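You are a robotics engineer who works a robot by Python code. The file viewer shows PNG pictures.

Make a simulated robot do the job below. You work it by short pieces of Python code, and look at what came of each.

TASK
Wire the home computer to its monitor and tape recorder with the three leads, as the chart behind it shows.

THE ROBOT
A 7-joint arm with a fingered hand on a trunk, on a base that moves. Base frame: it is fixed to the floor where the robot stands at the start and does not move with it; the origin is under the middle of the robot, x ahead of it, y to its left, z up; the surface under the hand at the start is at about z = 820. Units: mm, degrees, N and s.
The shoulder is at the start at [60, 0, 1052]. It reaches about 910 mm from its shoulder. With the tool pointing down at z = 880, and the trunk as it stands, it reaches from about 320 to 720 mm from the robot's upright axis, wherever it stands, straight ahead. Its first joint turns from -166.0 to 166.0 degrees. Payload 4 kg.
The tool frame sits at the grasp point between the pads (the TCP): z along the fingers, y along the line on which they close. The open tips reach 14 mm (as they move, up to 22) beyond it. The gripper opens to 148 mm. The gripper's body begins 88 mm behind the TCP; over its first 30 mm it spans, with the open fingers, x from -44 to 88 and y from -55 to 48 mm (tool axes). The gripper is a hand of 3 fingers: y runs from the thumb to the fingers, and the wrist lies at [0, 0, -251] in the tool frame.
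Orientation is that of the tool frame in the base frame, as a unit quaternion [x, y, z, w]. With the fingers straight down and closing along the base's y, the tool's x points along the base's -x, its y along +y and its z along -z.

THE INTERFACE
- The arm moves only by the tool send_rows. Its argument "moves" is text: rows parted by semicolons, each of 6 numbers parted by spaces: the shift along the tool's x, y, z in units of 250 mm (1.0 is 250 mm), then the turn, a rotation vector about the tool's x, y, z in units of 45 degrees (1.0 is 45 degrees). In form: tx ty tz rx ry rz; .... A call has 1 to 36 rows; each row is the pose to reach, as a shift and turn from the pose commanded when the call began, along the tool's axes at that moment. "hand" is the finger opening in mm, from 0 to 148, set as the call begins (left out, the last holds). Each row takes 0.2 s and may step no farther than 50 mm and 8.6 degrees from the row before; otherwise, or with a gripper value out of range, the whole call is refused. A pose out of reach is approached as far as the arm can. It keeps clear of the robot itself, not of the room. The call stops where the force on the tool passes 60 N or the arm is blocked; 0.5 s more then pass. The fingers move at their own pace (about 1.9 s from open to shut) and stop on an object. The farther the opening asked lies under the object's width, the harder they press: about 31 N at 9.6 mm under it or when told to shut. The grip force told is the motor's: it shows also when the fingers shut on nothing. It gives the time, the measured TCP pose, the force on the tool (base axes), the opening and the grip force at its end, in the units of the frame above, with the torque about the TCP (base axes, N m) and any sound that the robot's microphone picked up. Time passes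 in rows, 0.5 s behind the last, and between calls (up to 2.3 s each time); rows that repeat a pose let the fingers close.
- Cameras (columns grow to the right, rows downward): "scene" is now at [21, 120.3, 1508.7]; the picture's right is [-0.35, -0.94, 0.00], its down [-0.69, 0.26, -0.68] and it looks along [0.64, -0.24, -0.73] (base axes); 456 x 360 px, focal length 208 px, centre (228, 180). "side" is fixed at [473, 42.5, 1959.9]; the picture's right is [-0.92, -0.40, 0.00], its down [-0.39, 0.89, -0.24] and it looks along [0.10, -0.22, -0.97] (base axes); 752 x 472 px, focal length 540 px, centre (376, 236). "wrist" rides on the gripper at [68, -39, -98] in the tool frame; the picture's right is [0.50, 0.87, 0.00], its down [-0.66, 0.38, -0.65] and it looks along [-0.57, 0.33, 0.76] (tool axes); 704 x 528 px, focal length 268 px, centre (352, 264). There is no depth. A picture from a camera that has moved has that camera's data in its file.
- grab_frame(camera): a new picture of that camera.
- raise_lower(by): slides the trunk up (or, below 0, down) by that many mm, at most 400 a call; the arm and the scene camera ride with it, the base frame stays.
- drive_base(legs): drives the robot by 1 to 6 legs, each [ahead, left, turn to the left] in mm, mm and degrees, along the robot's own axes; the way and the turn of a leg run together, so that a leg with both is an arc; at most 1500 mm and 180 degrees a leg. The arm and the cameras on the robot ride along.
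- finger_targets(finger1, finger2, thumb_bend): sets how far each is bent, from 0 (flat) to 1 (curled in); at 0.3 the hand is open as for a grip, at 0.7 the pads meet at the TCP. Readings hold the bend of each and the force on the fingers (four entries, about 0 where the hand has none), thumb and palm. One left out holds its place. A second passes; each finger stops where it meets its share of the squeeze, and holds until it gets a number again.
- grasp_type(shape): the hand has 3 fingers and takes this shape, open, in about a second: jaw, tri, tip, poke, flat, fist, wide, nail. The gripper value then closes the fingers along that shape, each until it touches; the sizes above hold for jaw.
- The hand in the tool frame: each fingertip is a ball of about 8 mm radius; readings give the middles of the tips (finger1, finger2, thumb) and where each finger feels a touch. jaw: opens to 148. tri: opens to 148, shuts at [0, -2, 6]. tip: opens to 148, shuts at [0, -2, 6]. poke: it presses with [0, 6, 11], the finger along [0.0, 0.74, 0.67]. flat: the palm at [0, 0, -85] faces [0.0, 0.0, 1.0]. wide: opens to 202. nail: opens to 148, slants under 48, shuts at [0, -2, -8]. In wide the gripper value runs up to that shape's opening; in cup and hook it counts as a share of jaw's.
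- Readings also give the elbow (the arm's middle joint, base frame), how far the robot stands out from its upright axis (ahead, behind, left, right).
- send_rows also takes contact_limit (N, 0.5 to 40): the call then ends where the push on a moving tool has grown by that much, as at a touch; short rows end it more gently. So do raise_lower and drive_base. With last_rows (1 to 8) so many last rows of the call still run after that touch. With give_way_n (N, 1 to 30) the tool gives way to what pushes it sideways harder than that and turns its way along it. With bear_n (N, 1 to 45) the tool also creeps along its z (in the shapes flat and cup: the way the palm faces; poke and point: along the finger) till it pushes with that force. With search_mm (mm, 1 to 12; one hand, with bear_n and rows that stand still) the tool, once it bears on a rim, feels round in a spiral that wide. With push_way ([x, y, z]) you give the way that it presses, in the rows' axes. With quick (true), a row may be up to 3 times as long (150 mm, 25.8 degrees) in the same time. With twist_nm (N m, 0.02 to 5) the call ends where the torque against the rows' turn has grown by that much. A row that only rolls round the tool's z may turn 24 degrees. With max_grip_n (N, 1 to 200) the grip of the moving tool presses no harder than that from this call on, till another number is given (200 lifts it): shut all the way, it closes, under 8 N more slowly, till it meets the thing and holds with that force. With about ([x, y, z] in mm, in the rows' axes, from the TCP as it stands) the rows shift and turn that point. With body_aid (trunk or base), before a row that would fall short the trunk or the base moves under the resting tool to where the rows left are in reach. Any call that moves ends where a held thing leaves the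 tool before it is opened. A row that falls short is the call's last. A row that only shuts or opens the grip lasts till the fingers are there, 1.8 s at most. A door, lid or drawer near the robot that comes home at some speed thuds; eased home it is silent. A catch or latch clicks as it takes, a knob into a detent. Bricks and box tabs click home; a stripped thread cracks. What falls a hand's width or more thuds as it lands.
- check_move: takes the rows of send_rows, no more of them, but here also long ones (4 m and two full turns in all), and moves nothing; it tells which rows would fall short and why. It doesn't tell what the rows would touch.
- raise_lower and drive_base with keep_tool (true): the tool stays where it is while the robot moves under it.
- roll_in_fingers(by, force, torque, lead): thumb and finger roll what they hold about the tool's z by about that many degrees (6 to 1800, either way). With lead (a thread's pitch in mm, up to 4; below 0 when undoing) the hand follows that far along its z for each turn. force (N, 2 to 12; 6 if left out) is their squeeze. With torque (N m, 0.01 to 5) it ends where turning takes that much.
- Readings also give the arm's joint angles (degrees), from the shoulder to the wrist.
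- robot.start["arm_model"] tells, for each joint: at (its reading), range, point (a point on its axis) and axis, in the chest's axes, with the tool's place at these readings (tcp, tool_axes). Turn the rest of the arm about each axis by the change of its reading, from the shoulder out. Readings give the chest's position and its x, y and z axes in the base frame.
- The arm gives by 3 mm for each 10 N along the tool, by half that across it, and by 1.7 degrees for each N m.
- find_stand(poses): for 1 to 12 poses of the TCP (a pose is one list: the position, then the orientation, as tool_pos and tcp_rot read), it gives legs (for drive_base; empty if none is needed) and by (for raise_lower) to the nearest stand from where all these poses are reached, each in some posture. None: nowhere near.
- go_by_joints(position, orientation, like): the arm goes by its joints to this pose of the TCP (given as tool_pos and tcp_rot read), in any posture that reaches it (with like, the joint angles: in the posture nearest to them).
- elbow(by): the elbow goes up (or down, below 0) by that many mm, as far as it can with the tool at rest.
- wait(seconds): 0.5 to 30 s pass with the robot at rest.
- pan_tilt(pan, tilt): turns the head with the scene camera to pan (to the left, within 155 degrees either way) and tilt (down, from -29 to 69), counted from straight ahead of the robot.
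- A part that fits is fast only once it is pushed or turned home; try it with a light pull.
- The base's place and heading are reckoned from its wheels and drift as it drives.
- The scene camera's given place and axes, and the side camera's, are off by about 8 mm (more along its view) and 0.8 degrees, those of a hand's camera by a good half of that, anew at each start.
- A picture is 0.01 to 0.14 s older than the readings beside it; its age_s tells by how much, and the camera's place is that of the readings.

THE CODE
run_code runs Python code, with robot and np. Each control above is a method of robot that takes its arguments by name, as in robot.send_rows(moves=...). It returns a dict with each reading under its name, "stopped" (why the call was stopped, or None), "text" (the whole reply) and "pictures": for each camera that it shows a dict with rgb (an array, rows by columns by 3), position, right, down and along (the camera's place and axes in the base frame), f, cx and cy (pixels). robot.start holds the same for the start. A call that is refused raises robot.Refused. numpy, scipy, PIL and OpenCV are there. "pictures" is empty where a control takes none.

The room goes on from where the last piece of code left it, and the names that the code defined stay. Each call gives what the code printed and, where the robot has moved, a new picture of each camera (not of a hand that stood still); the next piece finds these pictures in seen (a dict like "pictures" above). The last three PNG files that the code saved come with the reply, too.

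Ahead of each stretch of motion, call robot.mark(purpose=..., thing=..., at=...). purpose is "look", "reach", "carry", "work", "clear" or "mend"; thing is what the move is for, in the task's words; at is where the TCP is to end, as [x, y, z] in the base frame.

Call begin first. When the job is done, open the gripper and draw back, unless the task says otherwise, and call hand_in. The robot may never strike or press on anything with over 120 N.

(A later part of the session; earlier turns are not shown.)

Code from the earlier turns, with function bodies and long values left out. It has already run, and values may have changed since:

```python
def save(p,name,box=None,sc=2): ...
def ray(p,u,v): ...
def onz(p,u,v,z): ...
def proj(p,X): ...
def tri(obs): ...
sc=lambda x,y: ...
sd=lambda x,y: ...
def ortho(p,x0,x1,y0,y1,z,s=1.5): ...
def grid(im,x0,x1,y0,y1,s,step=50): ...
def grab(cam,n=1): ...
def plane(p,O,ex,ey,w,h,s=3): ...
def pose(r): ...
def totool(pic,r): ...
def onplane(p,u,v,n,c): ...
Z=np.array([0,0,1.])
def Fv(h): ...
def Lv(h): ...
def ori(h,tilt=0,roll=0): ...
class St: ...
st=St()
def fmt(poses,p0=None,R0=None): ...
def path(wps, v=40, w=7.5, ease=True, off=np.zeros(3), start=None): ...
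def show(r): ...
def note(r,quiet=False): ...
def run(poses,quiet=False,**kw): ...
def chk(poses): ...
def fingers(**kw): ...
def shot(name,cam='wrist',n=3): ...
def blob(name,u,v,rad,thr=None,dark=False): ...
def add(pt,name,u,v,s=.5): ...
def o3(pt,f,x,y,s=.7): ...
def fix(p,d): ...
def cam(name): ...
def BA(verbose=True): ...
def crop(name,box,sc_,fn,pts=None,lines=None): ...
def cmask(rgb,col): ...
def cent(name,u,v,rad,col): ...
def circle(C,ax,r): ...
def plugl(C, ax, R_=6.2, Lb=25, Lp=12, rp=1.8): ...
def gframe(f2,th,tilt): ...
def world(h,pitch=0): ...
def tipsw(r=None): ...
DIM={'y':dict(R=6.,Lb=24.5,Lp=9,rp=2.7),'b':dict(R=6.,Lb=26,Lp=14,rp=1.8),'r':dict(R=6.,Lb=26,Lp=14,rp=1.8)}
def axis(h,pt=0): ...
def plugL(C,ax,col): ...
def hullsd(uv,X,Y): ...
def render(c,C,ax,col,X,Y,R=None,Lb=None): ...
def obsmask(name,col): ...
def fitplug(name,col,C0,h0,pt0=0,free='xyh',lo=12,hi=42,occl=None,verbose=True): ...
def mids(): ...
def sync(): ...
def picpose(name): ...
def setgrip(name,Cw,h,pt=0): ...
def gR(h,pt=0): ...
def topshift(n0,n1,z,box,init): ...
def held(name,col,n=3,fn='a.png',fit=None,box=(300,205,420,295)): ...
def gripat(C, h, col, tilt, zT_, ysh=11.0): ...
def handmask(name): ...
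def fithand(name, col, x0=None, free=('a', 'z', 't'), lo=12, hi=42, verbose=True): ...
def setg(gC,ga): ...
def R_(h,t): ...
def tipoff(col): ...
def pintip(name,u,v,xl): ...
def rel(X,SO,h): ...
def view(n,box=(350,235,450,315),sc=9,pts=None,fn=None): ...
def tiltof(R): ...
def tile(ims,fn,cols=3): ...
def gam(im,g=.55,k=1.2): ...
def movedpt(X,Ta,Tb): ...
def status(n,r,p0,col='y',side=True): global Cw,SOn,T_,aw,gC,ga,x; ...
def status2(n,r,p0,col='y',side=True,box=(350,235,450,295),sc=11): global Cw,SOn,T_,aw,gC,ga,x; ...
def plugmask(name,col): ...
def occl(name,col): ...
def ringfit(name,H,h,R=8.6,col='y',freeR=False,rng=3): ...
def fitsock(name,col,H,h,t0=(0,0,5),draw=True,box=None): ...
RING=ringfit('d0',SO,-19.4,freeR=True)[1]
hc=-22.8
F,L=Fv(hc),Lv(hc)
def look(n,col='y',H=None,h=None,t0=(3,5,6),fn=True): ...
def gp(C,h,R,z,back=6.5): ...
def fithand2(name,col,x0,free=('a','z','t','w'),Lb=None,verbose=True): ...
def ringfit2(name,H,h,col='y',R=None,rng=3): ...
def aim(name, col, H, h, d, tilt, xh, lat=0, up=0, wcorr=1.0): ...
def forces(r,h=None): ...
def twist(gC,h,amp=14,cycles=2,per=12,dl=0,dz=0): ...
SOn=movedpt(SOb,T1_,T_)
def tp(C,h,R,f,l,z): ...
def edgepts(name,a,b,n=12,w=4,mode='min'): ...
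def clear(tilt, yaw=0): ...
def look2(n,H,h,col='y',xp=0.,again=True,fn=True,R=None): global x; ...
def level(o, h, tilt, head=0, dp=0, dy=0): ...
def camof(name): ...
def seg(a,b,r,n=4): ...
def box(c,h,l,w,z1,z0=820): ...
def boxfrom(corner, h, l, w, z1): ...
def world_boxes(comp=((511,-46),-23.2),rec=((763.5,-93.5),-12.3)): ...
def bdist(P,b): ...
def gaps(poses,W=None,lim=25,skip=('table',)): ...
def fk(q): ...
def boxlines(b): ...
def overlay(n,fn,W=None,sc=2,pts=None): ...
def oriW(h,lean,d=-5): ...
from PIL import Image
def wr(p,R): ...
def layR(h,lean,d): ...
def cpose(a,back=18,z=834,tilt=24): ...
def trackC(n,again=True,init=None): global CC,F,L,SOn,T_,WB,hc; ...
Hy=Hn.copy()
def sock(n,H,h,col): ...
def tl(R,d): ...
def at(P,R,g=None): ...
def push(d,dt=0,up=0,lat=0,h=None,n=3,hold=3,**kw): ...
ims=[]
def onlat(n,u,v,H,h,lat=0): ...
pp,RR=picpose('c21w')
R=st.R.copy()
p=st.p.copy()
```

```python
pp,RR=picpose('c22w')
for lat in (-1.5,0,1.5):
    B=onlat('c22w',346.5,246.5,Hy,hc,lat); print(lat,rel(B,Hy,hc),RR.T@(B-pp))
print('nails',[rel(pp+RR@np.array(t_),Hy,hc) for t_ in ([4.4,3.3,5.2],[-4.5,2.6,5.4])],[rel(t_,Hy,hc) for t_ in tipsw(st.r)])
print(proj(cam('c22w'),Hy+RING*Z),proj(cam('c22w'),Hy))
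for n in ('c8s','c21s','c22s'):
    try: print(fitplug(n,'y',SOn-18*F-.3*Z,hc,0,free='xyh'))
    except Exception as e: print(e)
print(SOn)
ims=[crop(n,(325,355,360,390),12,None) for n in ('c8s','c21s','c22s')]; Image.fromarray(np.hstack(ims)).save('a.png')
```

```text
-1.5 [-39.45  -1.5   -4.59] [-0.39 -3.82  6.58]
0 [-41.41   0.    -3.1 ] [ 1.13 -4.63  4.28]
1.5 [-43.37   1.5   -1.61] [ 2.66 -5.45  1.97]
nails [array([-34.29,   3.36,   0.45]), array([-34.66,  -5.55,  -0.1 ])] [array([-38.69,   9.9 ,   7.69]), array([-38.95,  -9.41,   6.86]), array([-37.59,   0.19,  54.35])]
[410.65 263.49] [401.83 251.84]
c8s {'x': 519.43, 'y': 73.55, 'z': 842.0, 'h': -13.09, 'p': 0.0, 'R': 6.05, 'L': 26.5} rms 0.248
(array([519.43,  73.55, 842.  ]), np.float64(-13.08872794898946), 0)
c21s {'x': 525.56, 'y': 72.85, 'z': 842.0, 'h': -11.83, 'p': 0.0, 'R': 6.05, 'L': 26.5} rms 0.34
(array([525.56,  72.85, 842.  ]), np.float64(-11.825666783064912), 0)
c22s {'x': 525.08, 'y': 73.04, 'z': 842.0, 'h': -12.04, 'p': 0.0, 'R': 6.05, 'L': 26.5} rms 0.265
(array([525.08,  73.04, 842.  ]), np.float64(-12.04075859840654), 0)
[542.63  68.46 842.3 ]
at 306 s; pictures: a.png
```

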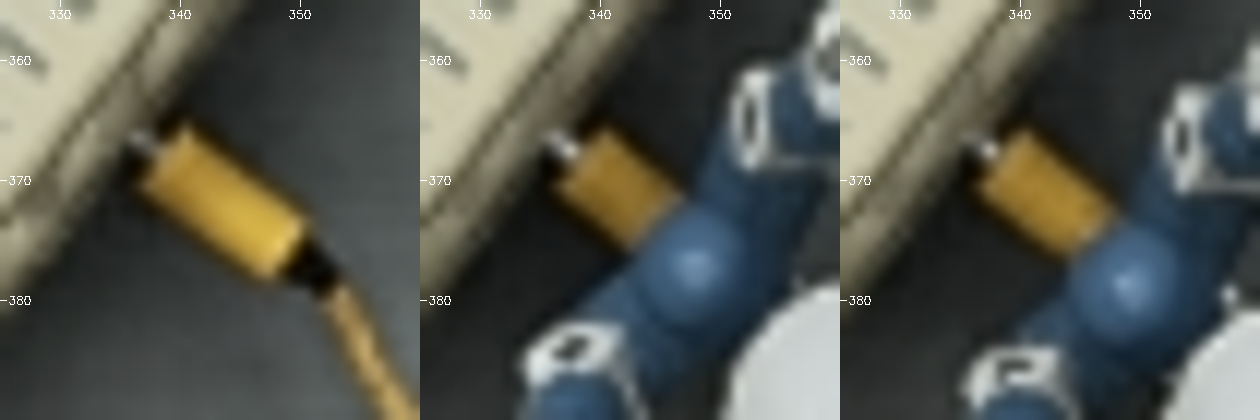

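```python
R=st.R.copy(); p=st.p.copy()
run([(p-1.5*Z,R),(p-3*Z+.5*F,R),(p-3*Z+.5*F,R)],max_grip_n=6)
fingers(finger1=1.0,finger2=1.0); forces(st.r,hc)
shot('c23w','wrist',4); shot('c23s','side',4)
Image.fromarray(gam(crop('c23w',(305,215,425,295),8,None),.6,1.15)).save('a.png')
crop('c23s',(320,345,380,405),12,'b.png',pts=[SOn])
def touches(H,h):
    pp,RR=pose(st.r); print('touch',[rel(pp+RR@np.array(t_),H,h) if t_ else None for t_ in st.r.get('touch',[])],'tips',[rel(t_,H,h) for t_ in tipsw(st.r)[:2]])
touches(Hy,hc)
```

```text
t 307.4 stopped: None | pos [503.1, 81.6, 842.6] F [-0.8, 0.2, 0.1] T [-0.02, -0.02, 0.0] 
  bend [0.72, 0.72, 1.0] ff [1.1, 0.8, 0.1, 0.0, 0.0, 0.1] tips [[9.9, 1.7, -3.0], [-9.4, 0.8, -2.6], [0.7, 27.5, -42.8]] w 33.4 gf 1.2 
  q [-68.4, 40.2, -42.7, 118.7, 5.4, 7.6, 46.5] elbow [149.9, 100.9, 1290.1] chest [-22.5, -110.7, 1050.5]
  >> touch: [[3.9, 3.7, 5.4], [-3.6, 2.6, 5.0], -]
  >> joints allow a turn about the tool's z of: [190.0, -290.0]
  meas-cmd [-1.29  0.12 -1.1 ] [0. 0. 0.]
t 308.3 stopped: None | pos [503.1, 81.6, 842.6] F [-2.3, 0.8, -0.2] T [-0.03, -0.03, -0.05] 
  bend [0.72, 0.72, 1.0] ff [3.2, 3.0, 0.0, 0.0, 0.0, 0.0] tips [[9.9, 1.7, -3.0], [-9.4, 0.8, -2.6], [0.0, 27.0, -42.5]] w 32.9 gf 3.1 
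  q [-68.3, 40.2, -42.7, 118.6, 5.4, 7.6, 46.5] elbow [149.9, 100.9, 1290.1] chest [-22.7, -110.7, 1050.5]
  >> mean force: [-1.56, 0.27, 0.67]
  >> touch: [[4.0, 2.4, 5.0], [-4.1, 2.7, 4.9], -]
 F [-2.42  0.23 -0.2 ] mean [-1.58 -0.11  0.67]
touch [array([-34.46,   3.88,  -2.76]), array([-34.14,  -4.21,  -2.51]), None] tips [array([-39.47,   9.71,   3.59]), array([-39.73,  -9.6 ,   2.76])]
at 308 s; pictures: scene, wrist, side, a.png, b.png
```

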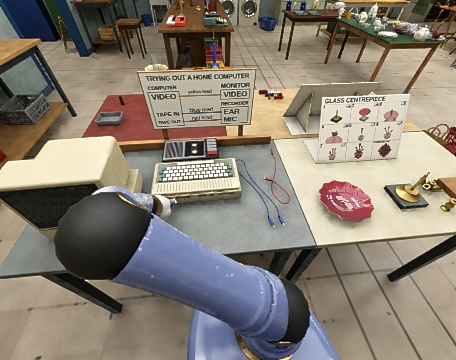

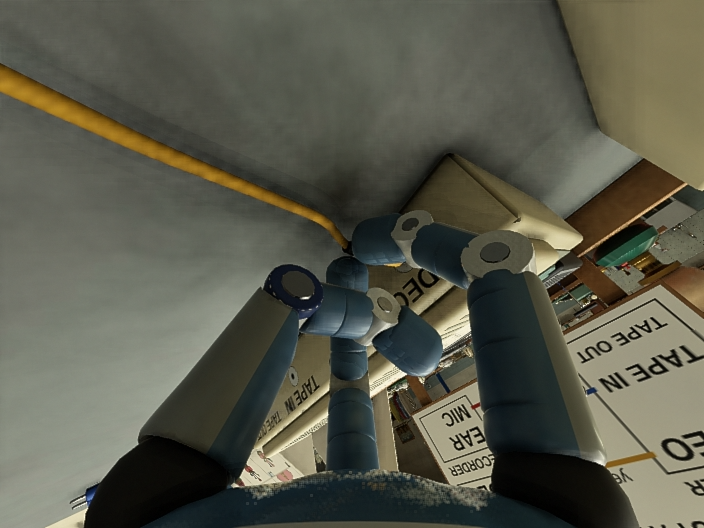

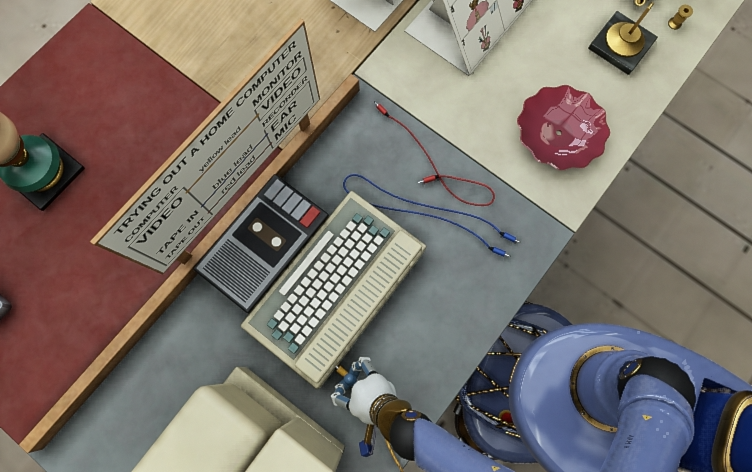

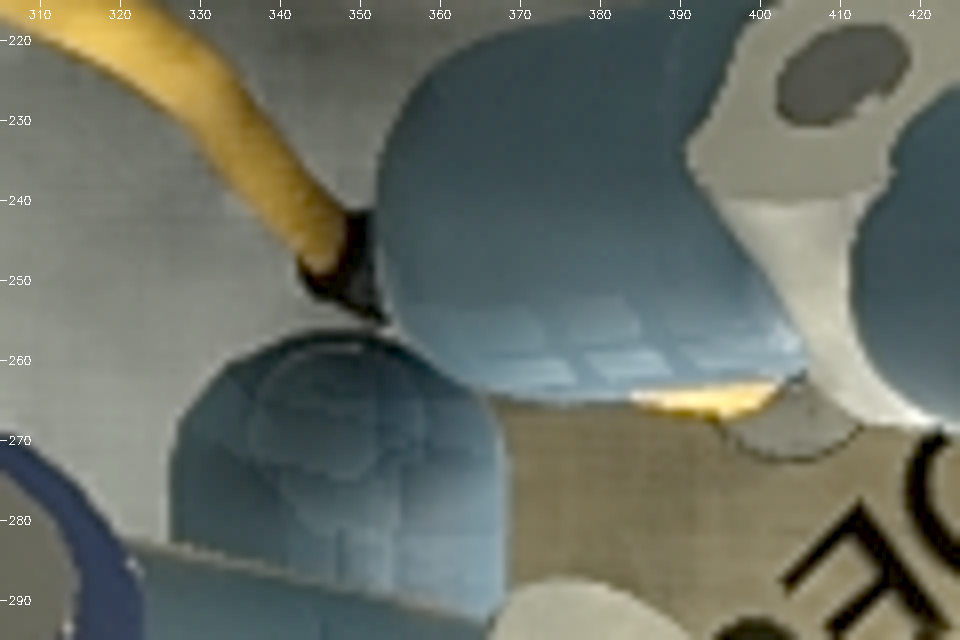

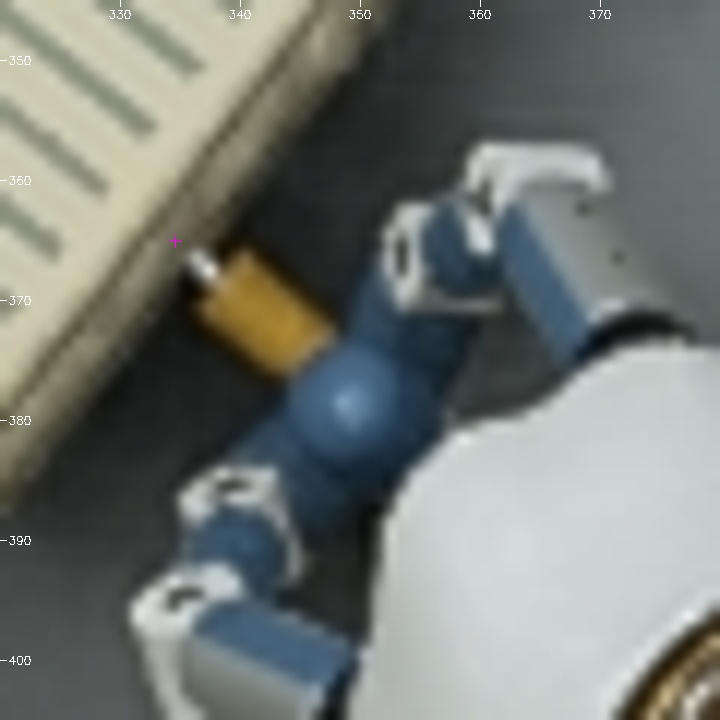

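```python
R=st.R.copy(); p=st.p.copy()
r=run([(p-3*F,R),(p-6.5*F,R),(p-6.5*F-.8*Z,R),(p-6.5*F-.8*Z,R)],max_grip_n=30); forces(st.r,hc); touches(Hy,hc)
shot('c24w','wrist',4)
Image.fromarray(gam(crop('c24w',(305,215,425,295),8,None),.6,1.15)).save('a.png')
```

```text
t 309.6 stopped: stopped in row 4: the held thing left the tool; the commanded pose is now the measured one | pos [497.4, 82.3, 842.5] F [-0.5, 0.4, 0.9] T [-0.01, 0.0, -0.01] 
  bend [0.73, 0.74, 1.0] ff [0.1, 0.0, 0.0, 0.1, 0.0, 0.1] tips [[7.2, 2.0, -4.0], [-7.0, 2.2, -4.9], [1.0, 28.6, -39.6]] w 29.7 gf 0.0 
  q [-69.6, 40.1, -43.2, 119.5, 5.6, 7.3, 47.0] elbow [141.0, 103.8, 1292.8] chest [-22.6, -110.7, 1050.5]
  >> joints allow a turn about the tool's z of: [190.0, -290.0]
  >> stopped in row 4: the held thing left the tool; the commanded pose is now the measured one
  meas-cmd [0. 0. 0.] [0. 0. 0.]
 F [-0.58  0.27  0.9 ] mean [0. 0. 0.]
touch [] tips [array([-45.42,   6.32,   4.49]), array([-45.53,  -7.89,   5.35])]
at 310 s; pictures: scene, wrist, side, a.png
```

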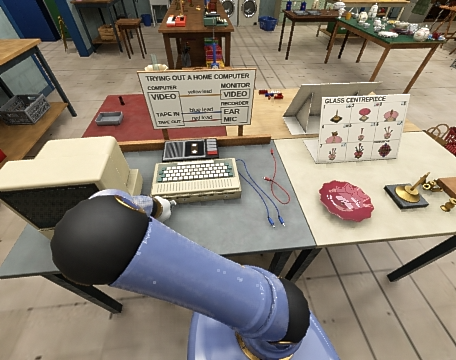

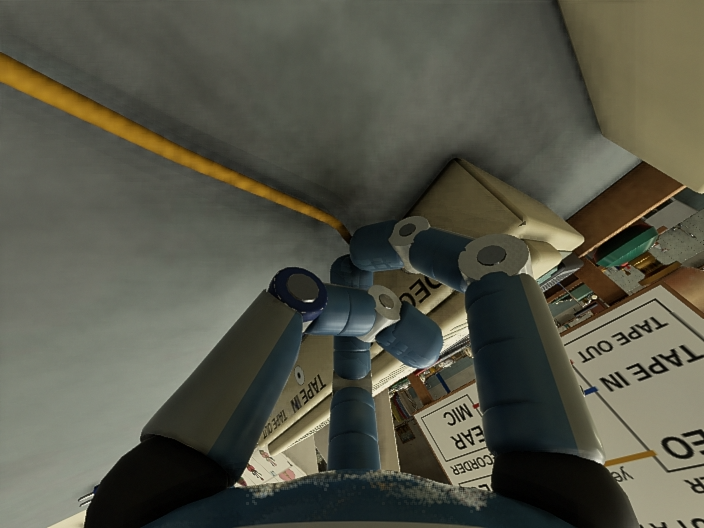

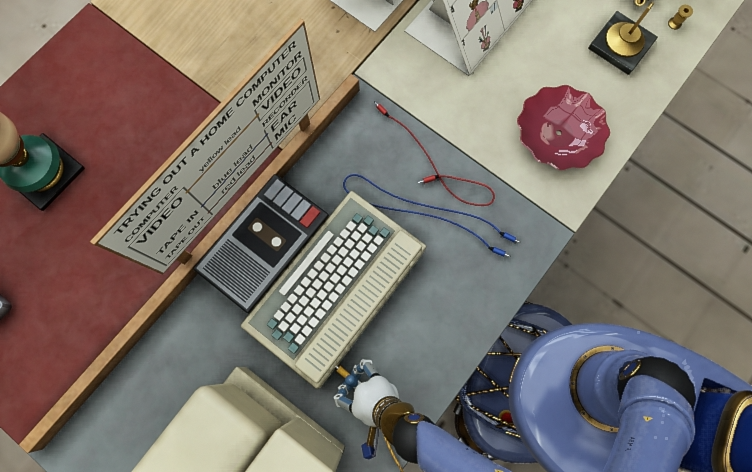

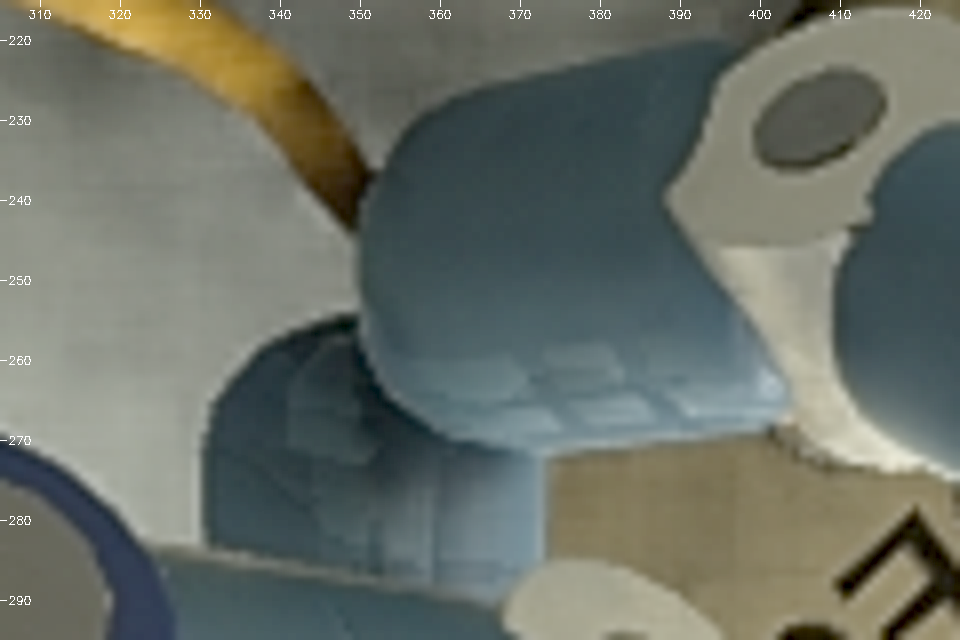

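```python
R=ori(hc+.5,30); p=st.p.copy()
robot.mark(purpose='mend',thing='yellow plug',at=[float(v) for v in p+24*Z+4*F])
run(path([(p+24*Z+4*F,R)],v=12,ease=False))
fingers(finger1=0.655,finger2=0.655); touches(Hy,hc)
o=sock('c25w',Hy,hc,'y')
Image.fromarray(gam(crop('c25w',(305,195,425,275),8,None),.6,1.15)).save('a.png')
```

```text
t 310.8 stopped: None | pos [501.7, 82.4, 866.7] F [-0.2, 0.6, -0.2] T [0.02, 0.04, -0.01] 
  bend [0.73, 0.74, 1.0] ff [0.0, 0.1, 0.1, 0.0, 0.0, 0.0] tips [[7.2, 2.0, -4.0], [-7.0, 2.2, -4.9], [0.5, 28.1, -39.8]] w 30.4 gf 0.1 
  q [-67.1, 35.8, -42.3, 116.9, 4.5, 14.1, 44.5] elbow [147.1, 84.7, 1310.4] chest [-22.5, -110.6, 1050.5]
  >> joints allow a turn about the tool's z of: [180.0, -280.0]
  meas-cmd [0.42 1.06 0.2 ] [-0.03  0.05 -0.02]
t 311.6 stopped: None | pos [501.7, 82.2, 866.7] F [-0.3, 0.4, -0.2] T [0.03, -0.02, 0.01] 
  bend [0.65, 0.65, 1.0] ff [0.0, 0.0, 0.1, 0.0, 0.0, 0.1] tips [[14.8, 8.1, 4.7], [-15.3, 8.8, 4.8], [0.5, 28.1, -39.8]] w 36.7 gf 0.0 
  q [-67.1, 35.8, -42.3, 116.9, 4.5, 14.1, 44.5] elbow [147.1, 84.7, 1310.4] chest [-22.5, -110.7, 1050.5]
  >> mean force: [-0.12, -0.05, 0.03]
touch [] tips [array([-31.39,  14.94,  24.21]), array([-30.48, -15.15,  24.49])]
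c25w yaw -0.3 pitch 7.2 gap 0.8 ecc -0.5 0.3 rms 0.168
  ring [-1.7  -0.74 -1.76] q 0.0 in hand [-0.88  7.35 35.42] face ahead of TCP 38.1
at 312 s; pictures: scene, wrist, side, c25w.png, a.png
```

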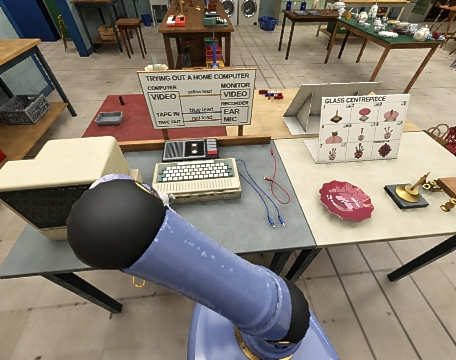

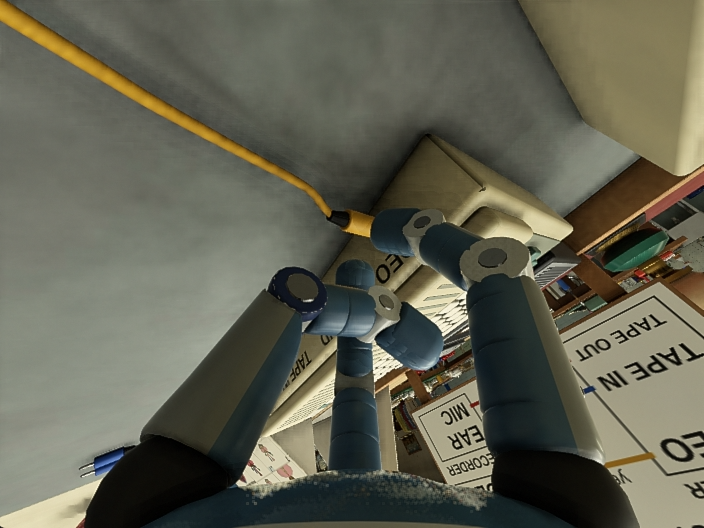

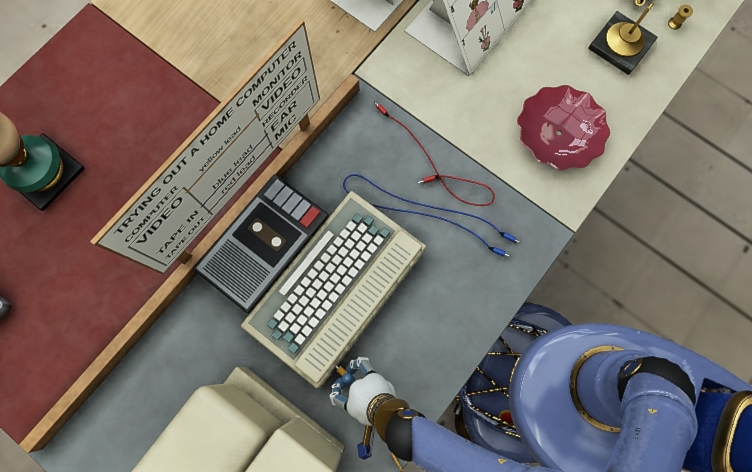

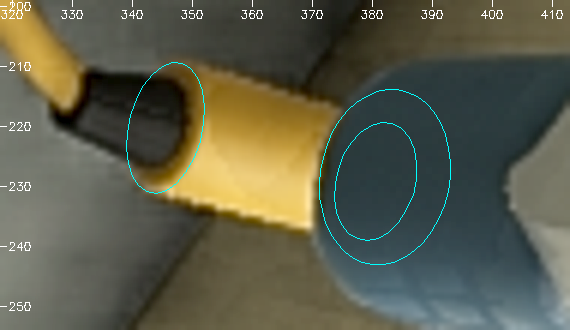

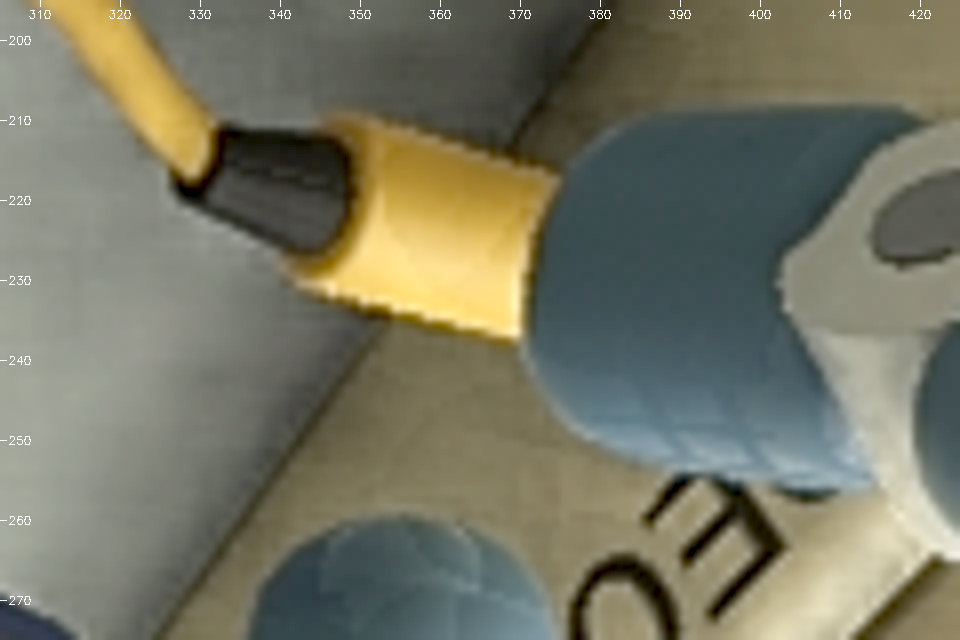

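```python
S_=onlat('c25w',345.5,220.2,Hy,hc,-.3); B_=onlat('c25w',330,215,Hy,hc,-.3); print(rel(S_,Hy,hc),rel(B_,Hy,hc))
mt=np.mean(np.array(st.r['fingertips'])[:2],0); pp,RR=pose(st.r)
tgt=S_-1.5*F+1.2*Z; d=tgt-(pp+RR@mt); print(rel(d,np.zeros(3),hc))
run(path([(st.p+d*[1,1,.4],st.R),(st.p+d,st.R)],v=9,ease=False)); touches(Hy,hc)
shot('c26w','wrist',3); Image.fromarray(gam(crop('c26w',(305,205,425,285),8,None),.6,1.15)).save('a.png')
```

```text
[-29.81  -0.3   -3.87] [-39.18  -0.3   -6.28]
[ -0.38  -0.19 -27.01]
t 312.9 stopped: None | pos [501.6, 80.9, 839.6] F [0.6, -0.2, 0.3] T [0.02, -0.01, -0.01] 
  bend [0.65, 0.65, 1.0] ff [0.0, 0.0, 0.0, 0.0, 0.0, 0.0] tips [[15.8, 9.1, 6.1], [-14.9, 8.4, 5.2], [-1.0, 28.3, -37.6]] w 35.3 gf 0.1 
  q [-64.9, 39.0, -39.6, 117.3, 5.8, 10.3, 44.7] elbow [154.8, 92.6, 1293.4] chest [-22.5, -110.8, 1050.5]
  >> joints allow a turn about the tool's z of: [180.0, -280.0]
  meas-cmd [ 0.73 -0.35  0.11] [ 0.02  0.05 -0.17]
touch [] tips [array([-29.58,  14.64,  -3.6 ]), array([-30.45, -16.07,  -3.17])]
at 313 s; pictures: scene, wrist, side, a.png
```

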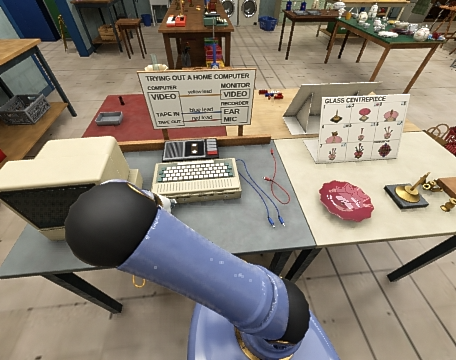

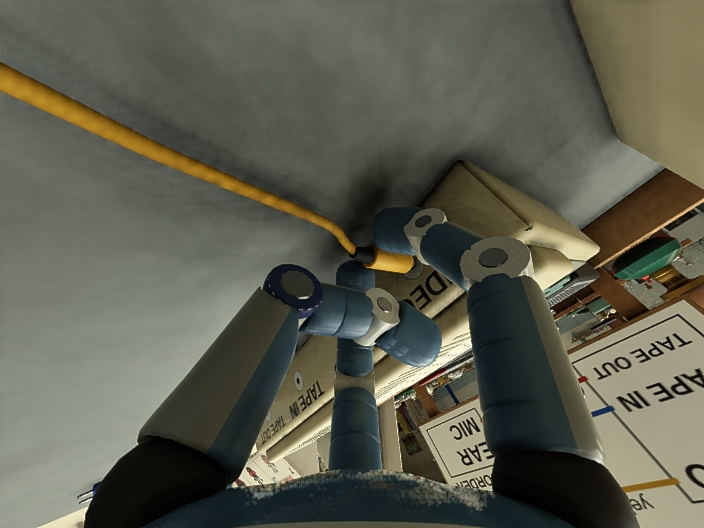

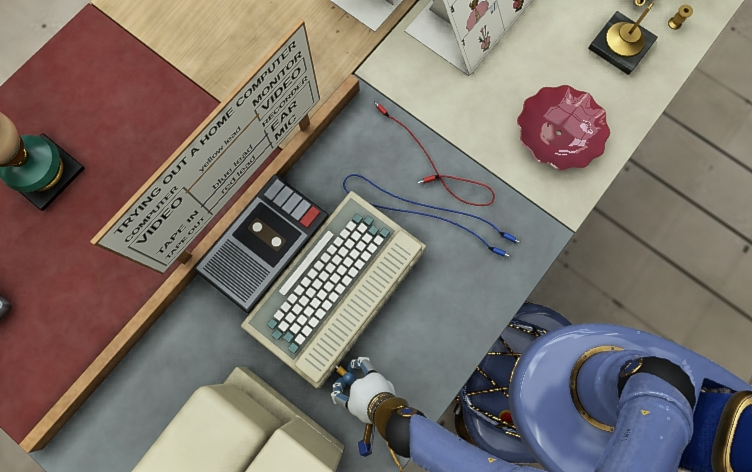

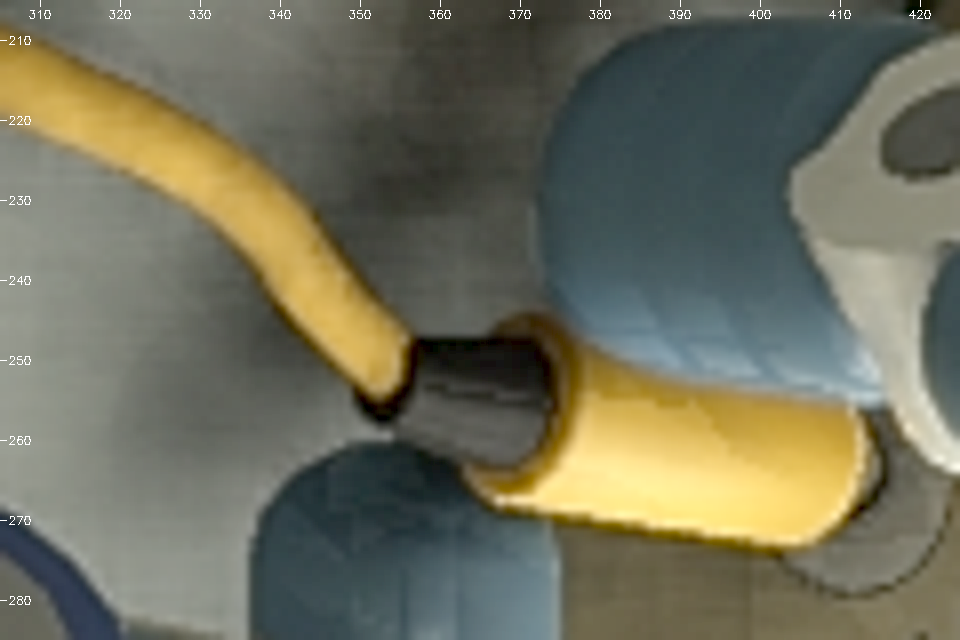

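```python
p=st.p.copy(); R=st.R.copy()
robot.mark(purpose='work',thing='yellow plug',at=[float(v) for v in p+8*F+3*Z])
run([(p-1.8*F+1.0*Z,R)]*2)
fingers(finger1=1.0,finger2=1.0); forces(st.r,hc); touches(Hy,hc)
o=sock('c27w',Hy,hc,'y')
Image.fromarray(gam(crop('c27w',(305,205,425,285),8,None),.6,1.15)).save('a.png')
```

```text
t 313.4 stopped: None | pos [498.4, 82.0, 840.6] F [-0.1, 0.2, 0.7] T [-0.02, -0.01, -0.04] 
  bend [0.65, 0.65, 1.0] ff [0.1, 0.1, 0.0, 0.1, 0.0, 0.0] tips [[15.8, 9.1, 6.1], [-14.9, 8.4, 5.2], [0.3, 28.4, -37.4]] w 35.6 gf 0.1 
  q [-65.4, 38.9, -39.8, 117.5, 5.8, 10.4, 44.9] elbow [156.8, 92.6, 1299.7] chest [-22.6, -110.7, 1050.5]
  >> joints allow a turn about the tool's z of: [180.0, -280.0]
  meas-cmd [-0.72  0.32  0.11] [ 0.15  0.01 -0.06]
t 314.5 stopped: None | pos [498.6, 81.8, 840.5] F [-0.3, -0.3, -0.4] T [-0.02, -0.03, 0.0] 
  bend [0.72, 0.73, 1.0] ff [5.0, 5.2, 0.0, 0.0, 0.1, 0.0] tips [[7.9, 0.5, 1.4], [-5.9, 0.0, 0.4], [0.1, 28.5, -39.1]] w 34.0 gf 5.4 
  q [-65.3, 38.9, -39.8, 117.5, 5.8, 10.4, 44.9] elbow [156.8, 92.6, 1299.7] chest [-22.5, -110.7, 1050.5]
  >> mean force: [0.18, 0.05, 0.42]
  >> touch: [[4.9, 1.9, 1.0], [-3.3, 2.0, 1.3], -]
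 F [-0.22 -0.36 -0.4 ] mean [0.16 0.09 0.42]
touch [array([-41.44,   3.85,  -1.88]), array([-41.13,  -4.35,  -2.08]), None] tips [array([-42.48,   6.84,  -2.93]), array([-43.29,  -6.97,  -2.3 ])]
c27w yaw -7.1 pitch -6.3 gap 27.2 ecc -0.7 7.2 rms 1.010
  ring [0.53 0.01 1.11] q 0.7 in hand [  4.83  10.22 -11.56] face ahead of TCP 42.9
at 315 s; pictures: scene, wrist, side, c27w.png, a.png
```

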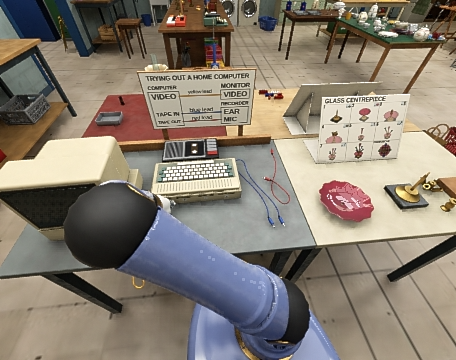

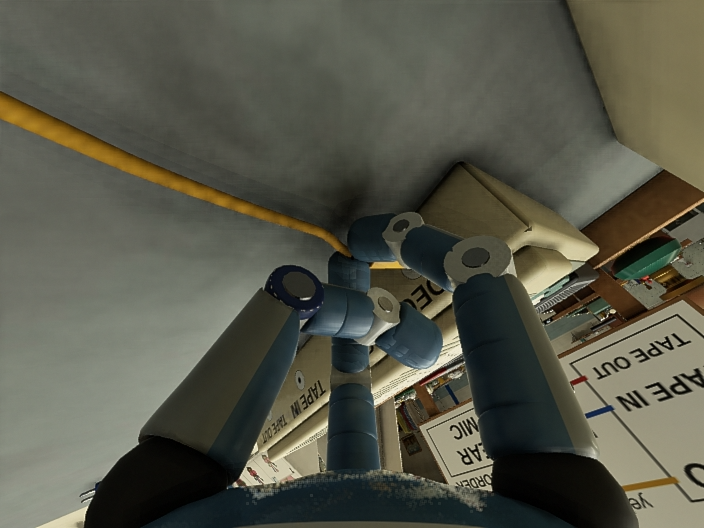

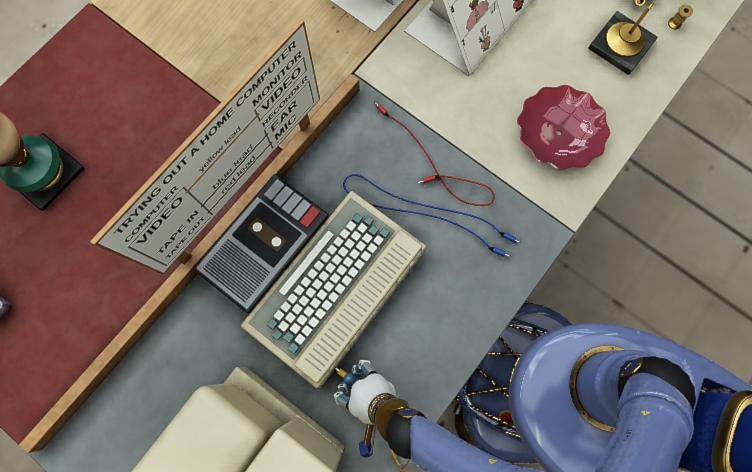

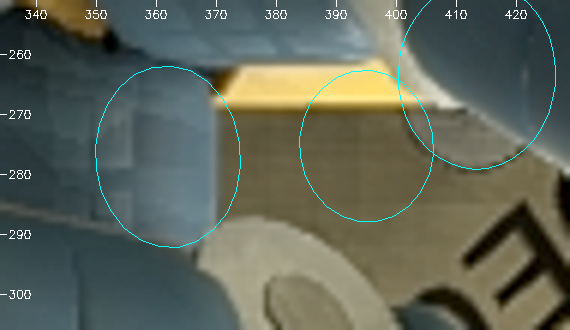

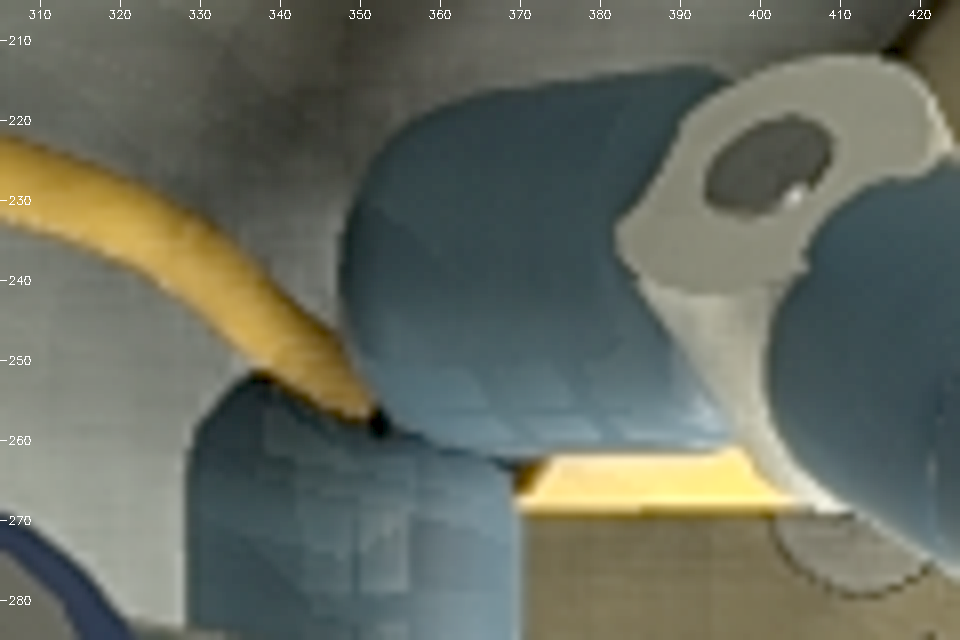

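```python
gPin=np.array([.8,2,1.2])
push(9,0,up=2.0,n=4); touches(Hy,hc)
shot('c28w','wrist',4); shot('c28s','side',4)
Image.fromarray(gam(crop('c28w',(305,205,425,285),8,None),.6,1.15)).save('a.png')
ims=[crop(n,(325,355,360,390),10,None) for n in ('c8s','c23s','c28s')]; Image.fromarray(np.hstack(ims)).save('b.png')
```

```text
t 316.0 stopped: None | pos [503.4, 79.6, 843.3] F [-11.6, 2.4, 0.8] T [0.03, 0.02, 0.0] 
  bend [0.73, 0.74, 1.0] ff [9.6, 9.3, 0.0, 0.0, 0.0, 0.0] tips [[8.5, -2.3, -0.5], [-5.7, -3.0, -2.3], [0.1, 28.5, -39.1]] w 34.9 gf 9.2 
  q [-63.9, 38.8, -39.2, 116.6, 5.6, 11.2, 44.1] elbow [158.7, 89.6, 1294.3] chest [-21.8, -109.9, 1050.9]
  >> mean force: [-10.96, 1.77, -0.28]
  >> touch: [[5.0, -0.4, 0.4], [-1.9, -1.6, 0.5], -]
  >> joints allow a turn about the tool's z of: [180.0, -280.0]
  meas-cmd [-4.46  0.08  0.81] [-0.09  0.14 -0.04]
 F [-11.84  -0.45   0.8 ] mean [-11.06  -0.91  -0.28]
touch [array([-38.54,   2.94,   0.29]), array([-39.48,  -3.97,  -0.38]), None] tips [array([-40.67,   6.42,   0.11]), array([-42.06,  -7.79,   1.35])]
at 316 s; pictures: scene, wrist, side, a.png, b.png
```

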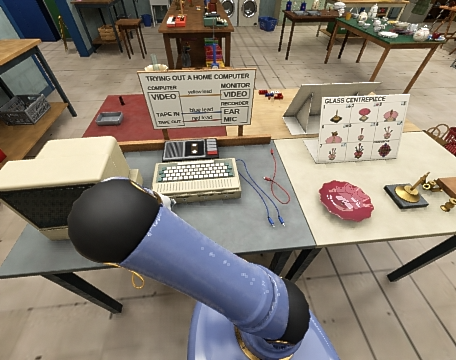

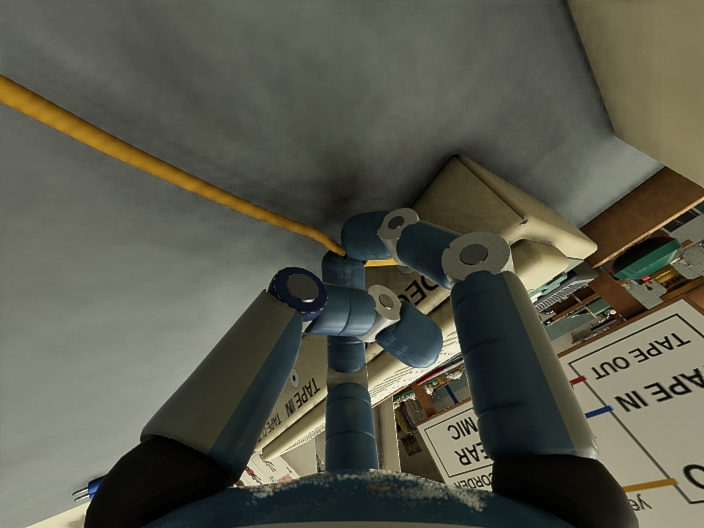

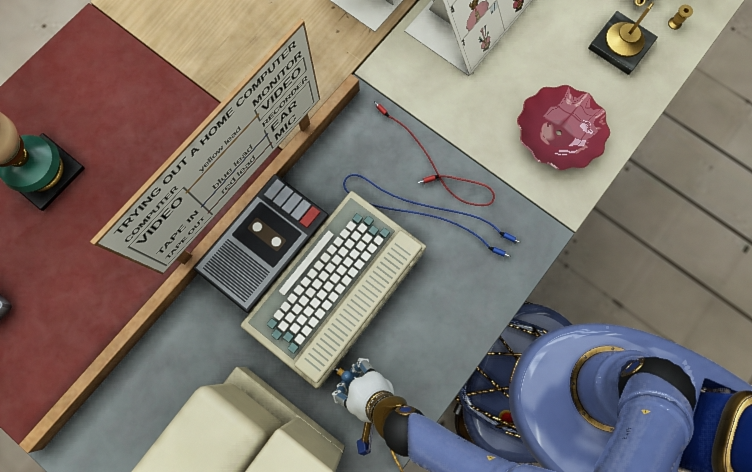

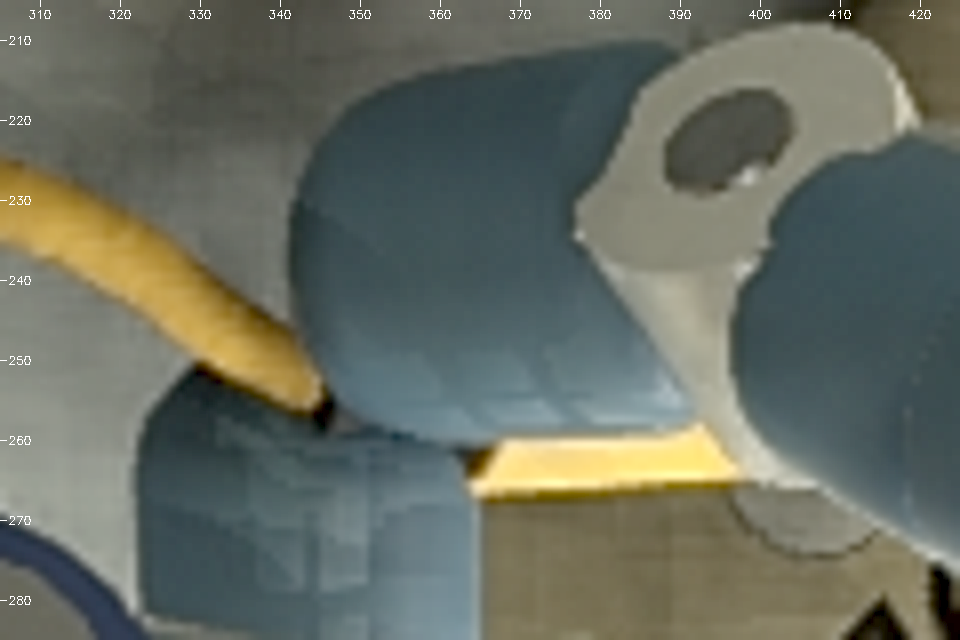

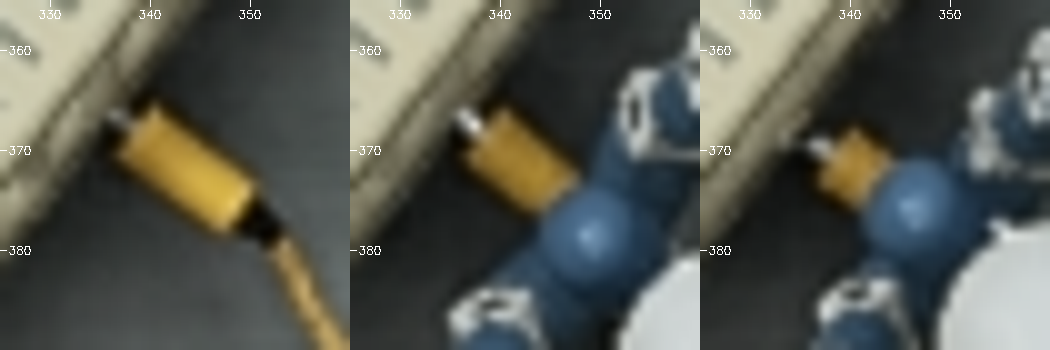

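```python
robot.mark(purpose='mend',thing='yellow plug',at=[float(v) for v in st.p-9*F])
push(-9,0,n=3); touches(Hy,hc)
shot('c29w','wrist',5); shot('c29s','side',8)
Image.fromarray(gam(crop('c29w',(325,215,435,290),9,None),.6,1.15)).save('a.png')
ims=[gam(crop(n,(327,357,355,385),14,None),.75,1.1) for n in ('c8s','c28s','c29s')]; Image.fromarray(np.hstack(ims)).save('b.png')
trackC('c29s',False)
```

```text
t 317.3 stopped: None | pos [500.6, 79.3, 842.0] F [-0.3, -0.1, 0.1] T [-0.03, 0.0, -0.03] 
  bend [0.72, 0.73, 1.0] ff [4.8, 5.4, 0.0, 0.1, 0.0, 0.0] tips [[7.9, 0.3, 1.1], [-6.0, -0.1, -0.1], [0.3, 28.1, -39.8]] w 35.0 gf 5.6 
  q [-65.3, 38.6, -39.9, 117.5, 5.7, 10.7, 44.7] elbow [155.0, 91.2, 1293.5] chest [-22.6, -110.3, 1050.9]
  >> mean force: [-0.47, 0.11, -0.89]
  >> touch: [[5.2, 1.9, 0.8], [-2.5, 2.3, 1.1], -]
  >> joints allow a turn about the tool's z of: [180.0, -280.0]
  meas-cmd [ 1.48 -2.38 -0.49] [ 0.06 -0.06 -0.08]
 F [-0.27 -0.17  0.1 ] mean [-0.48 -0.01 -0.89]
touch [array([-39.  ,   2.2 ,  -0.19]), array([-38.44,  -5.5 ,  -0.26]), None] tips [array([-40.25,   4.89,  -1.25]), array([-41.09,  -9.02,  -0.43])]
shift [ 67.33 -24.97   3.81] err 0.027
centre [602.82 -75.17] hc -14.043053939927855 VIDEO [543.42  68.71 842.3 ]
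at 317 s; pictures: scene, wrist, side, a.png, b.png
```

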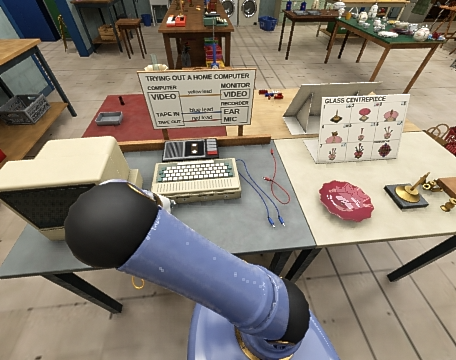

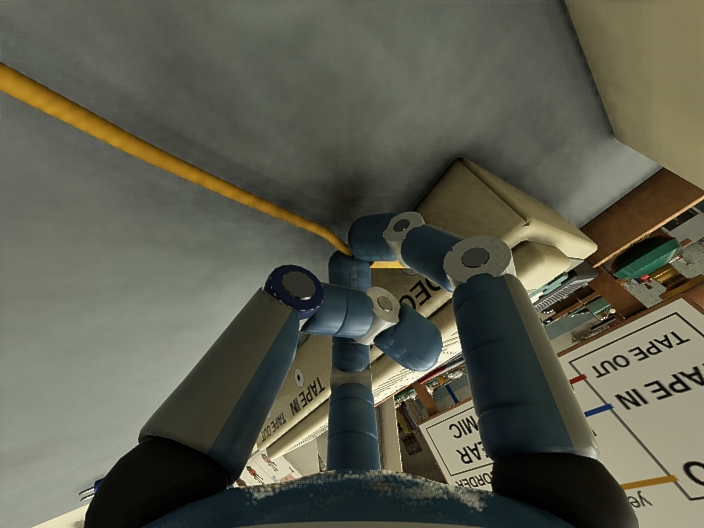

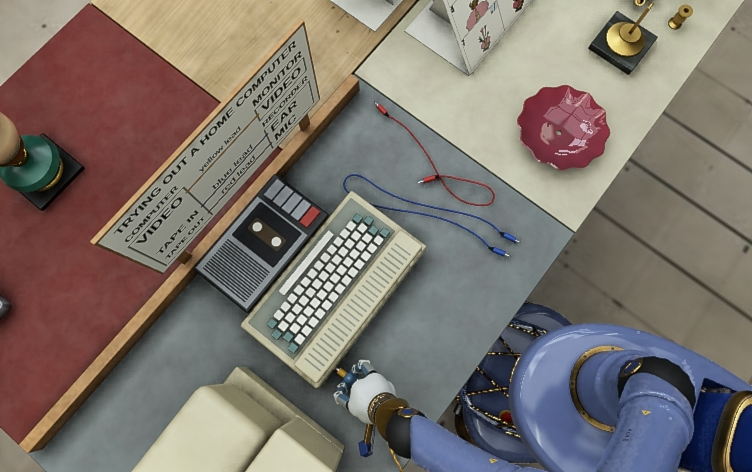

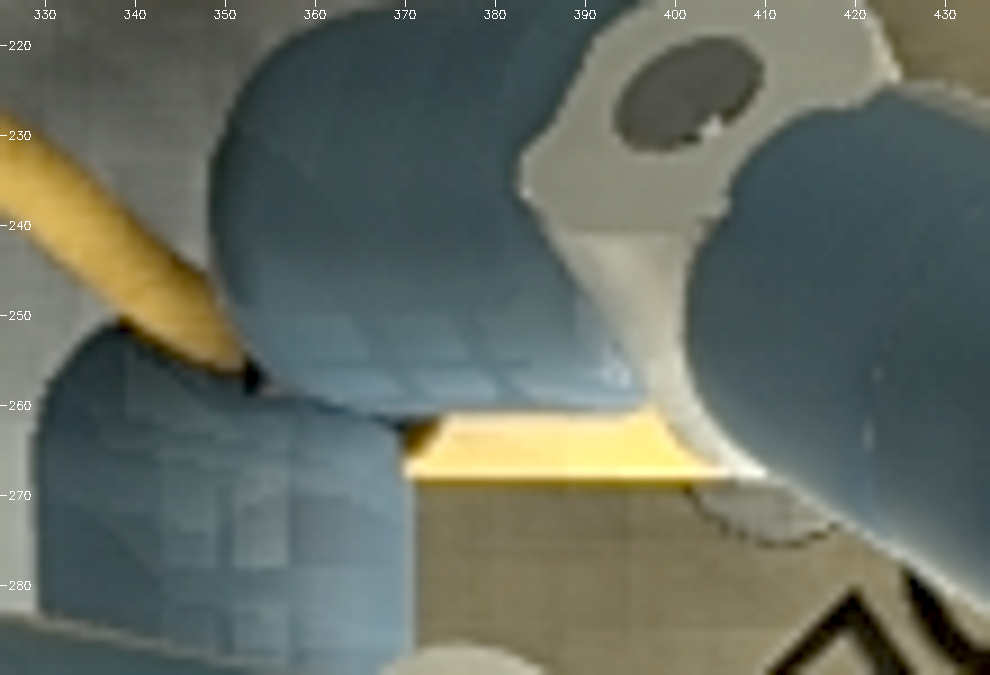

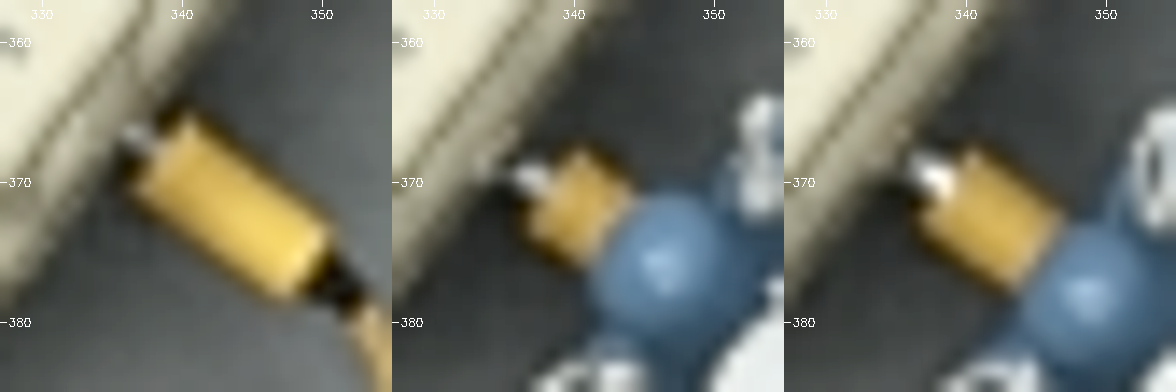

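```python
def sidefit(n,col,C0,h0,keep=17,lo=12,hi=42,pt=0,show=None):
    c=cam(n); Yg,Xg=np.mgrid[:472,:752]+.5; C0=np.array(C0,float); Lb=DIM[col]['Lb']
    for it in range(2):
        fr=C0+Fv(h0)*(Lb/2-keep); u0=proj(c,fr); dv=proj(c,fr+Fv(h0))-u0; dv/=np.linalg.norm(dv)
        oc=((Xg-u0[0])*dv[0]+(Yg-u0[1])*dv[1])<0
        u1=proj(c,C0+Fv(h0)*(Lb/2+5)); oc|=((Xg-u1[0])*dv[0]+(Yg-u1[1])*dv[1])>0
        C0,h0,_=fitplug(n,col,C0,h0,pt,'xyh',lo,hi,oc,verbose=it==1)
    return C0,h0
res={}
for n,c0,k in (('c8s',(519.4,73.5,842),17),('c8s',(519.4,73.5,842),13),('c23s',(521,73.5,842),15),('c28s',(518,78,844),9),('c29s',(517,78,844),15)):
    C_,h_=sidefit(n,'y',c0,hc,k); fr=C_+13.25*Fv(h_); res[n]=(fr,h_); print('   front',rel(fr,SOn,hc),'yaw',h_-hc)
```

```text
c8s {'x': 521.2, 'y': 73.08, 'z': 842.0, 'h': -12.56, 'p': 0.0, 'R': 6.05, 'L': 26.5} rms 0.209
   front [-9.37 -0.8  -0.3 ] yaw 1.4822185238956482
c8s {'x': 521.19, 'y': 73.05, 'z': 842.0, 'h': -12.3, 'p': 0.0, 'R': 6.05, 'L': 26.5} rms 0.19
   front [-9.38 -0.78 -0.3 ] yaw 1.7415699608682473
c23s {'x': 520.97, 'y': 74.4, 'z': 842.0, 'h': -14.51, 'p': 0.0, 'R': 6.05, 'L': 26.5} rms 0.204
   front [-9.91 -0.03 -0.3 ] yaw -0.4669367271539766
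c28s {'x': 518.69, 'y': 77.35, 'z': 844.0, 'h': -11.57, 'p': 0.0, 'R': 6.05, 'L': 26.5} rms 0.173
   front [-12.85   2.96   1.7 ] yaw 2.4719490328205342
c29s {'x': 518.16, 'y': 77.41, 'z': 844.0, 'h': -13.5, 'p': 0.0, 'R': 6.05, 'L': 26.5} rms 0.21
   front [-13.37   2.44   1.7 ] yaw 0.5445826665163835
at 317 s; pictures: none, as the robot has not moved
```

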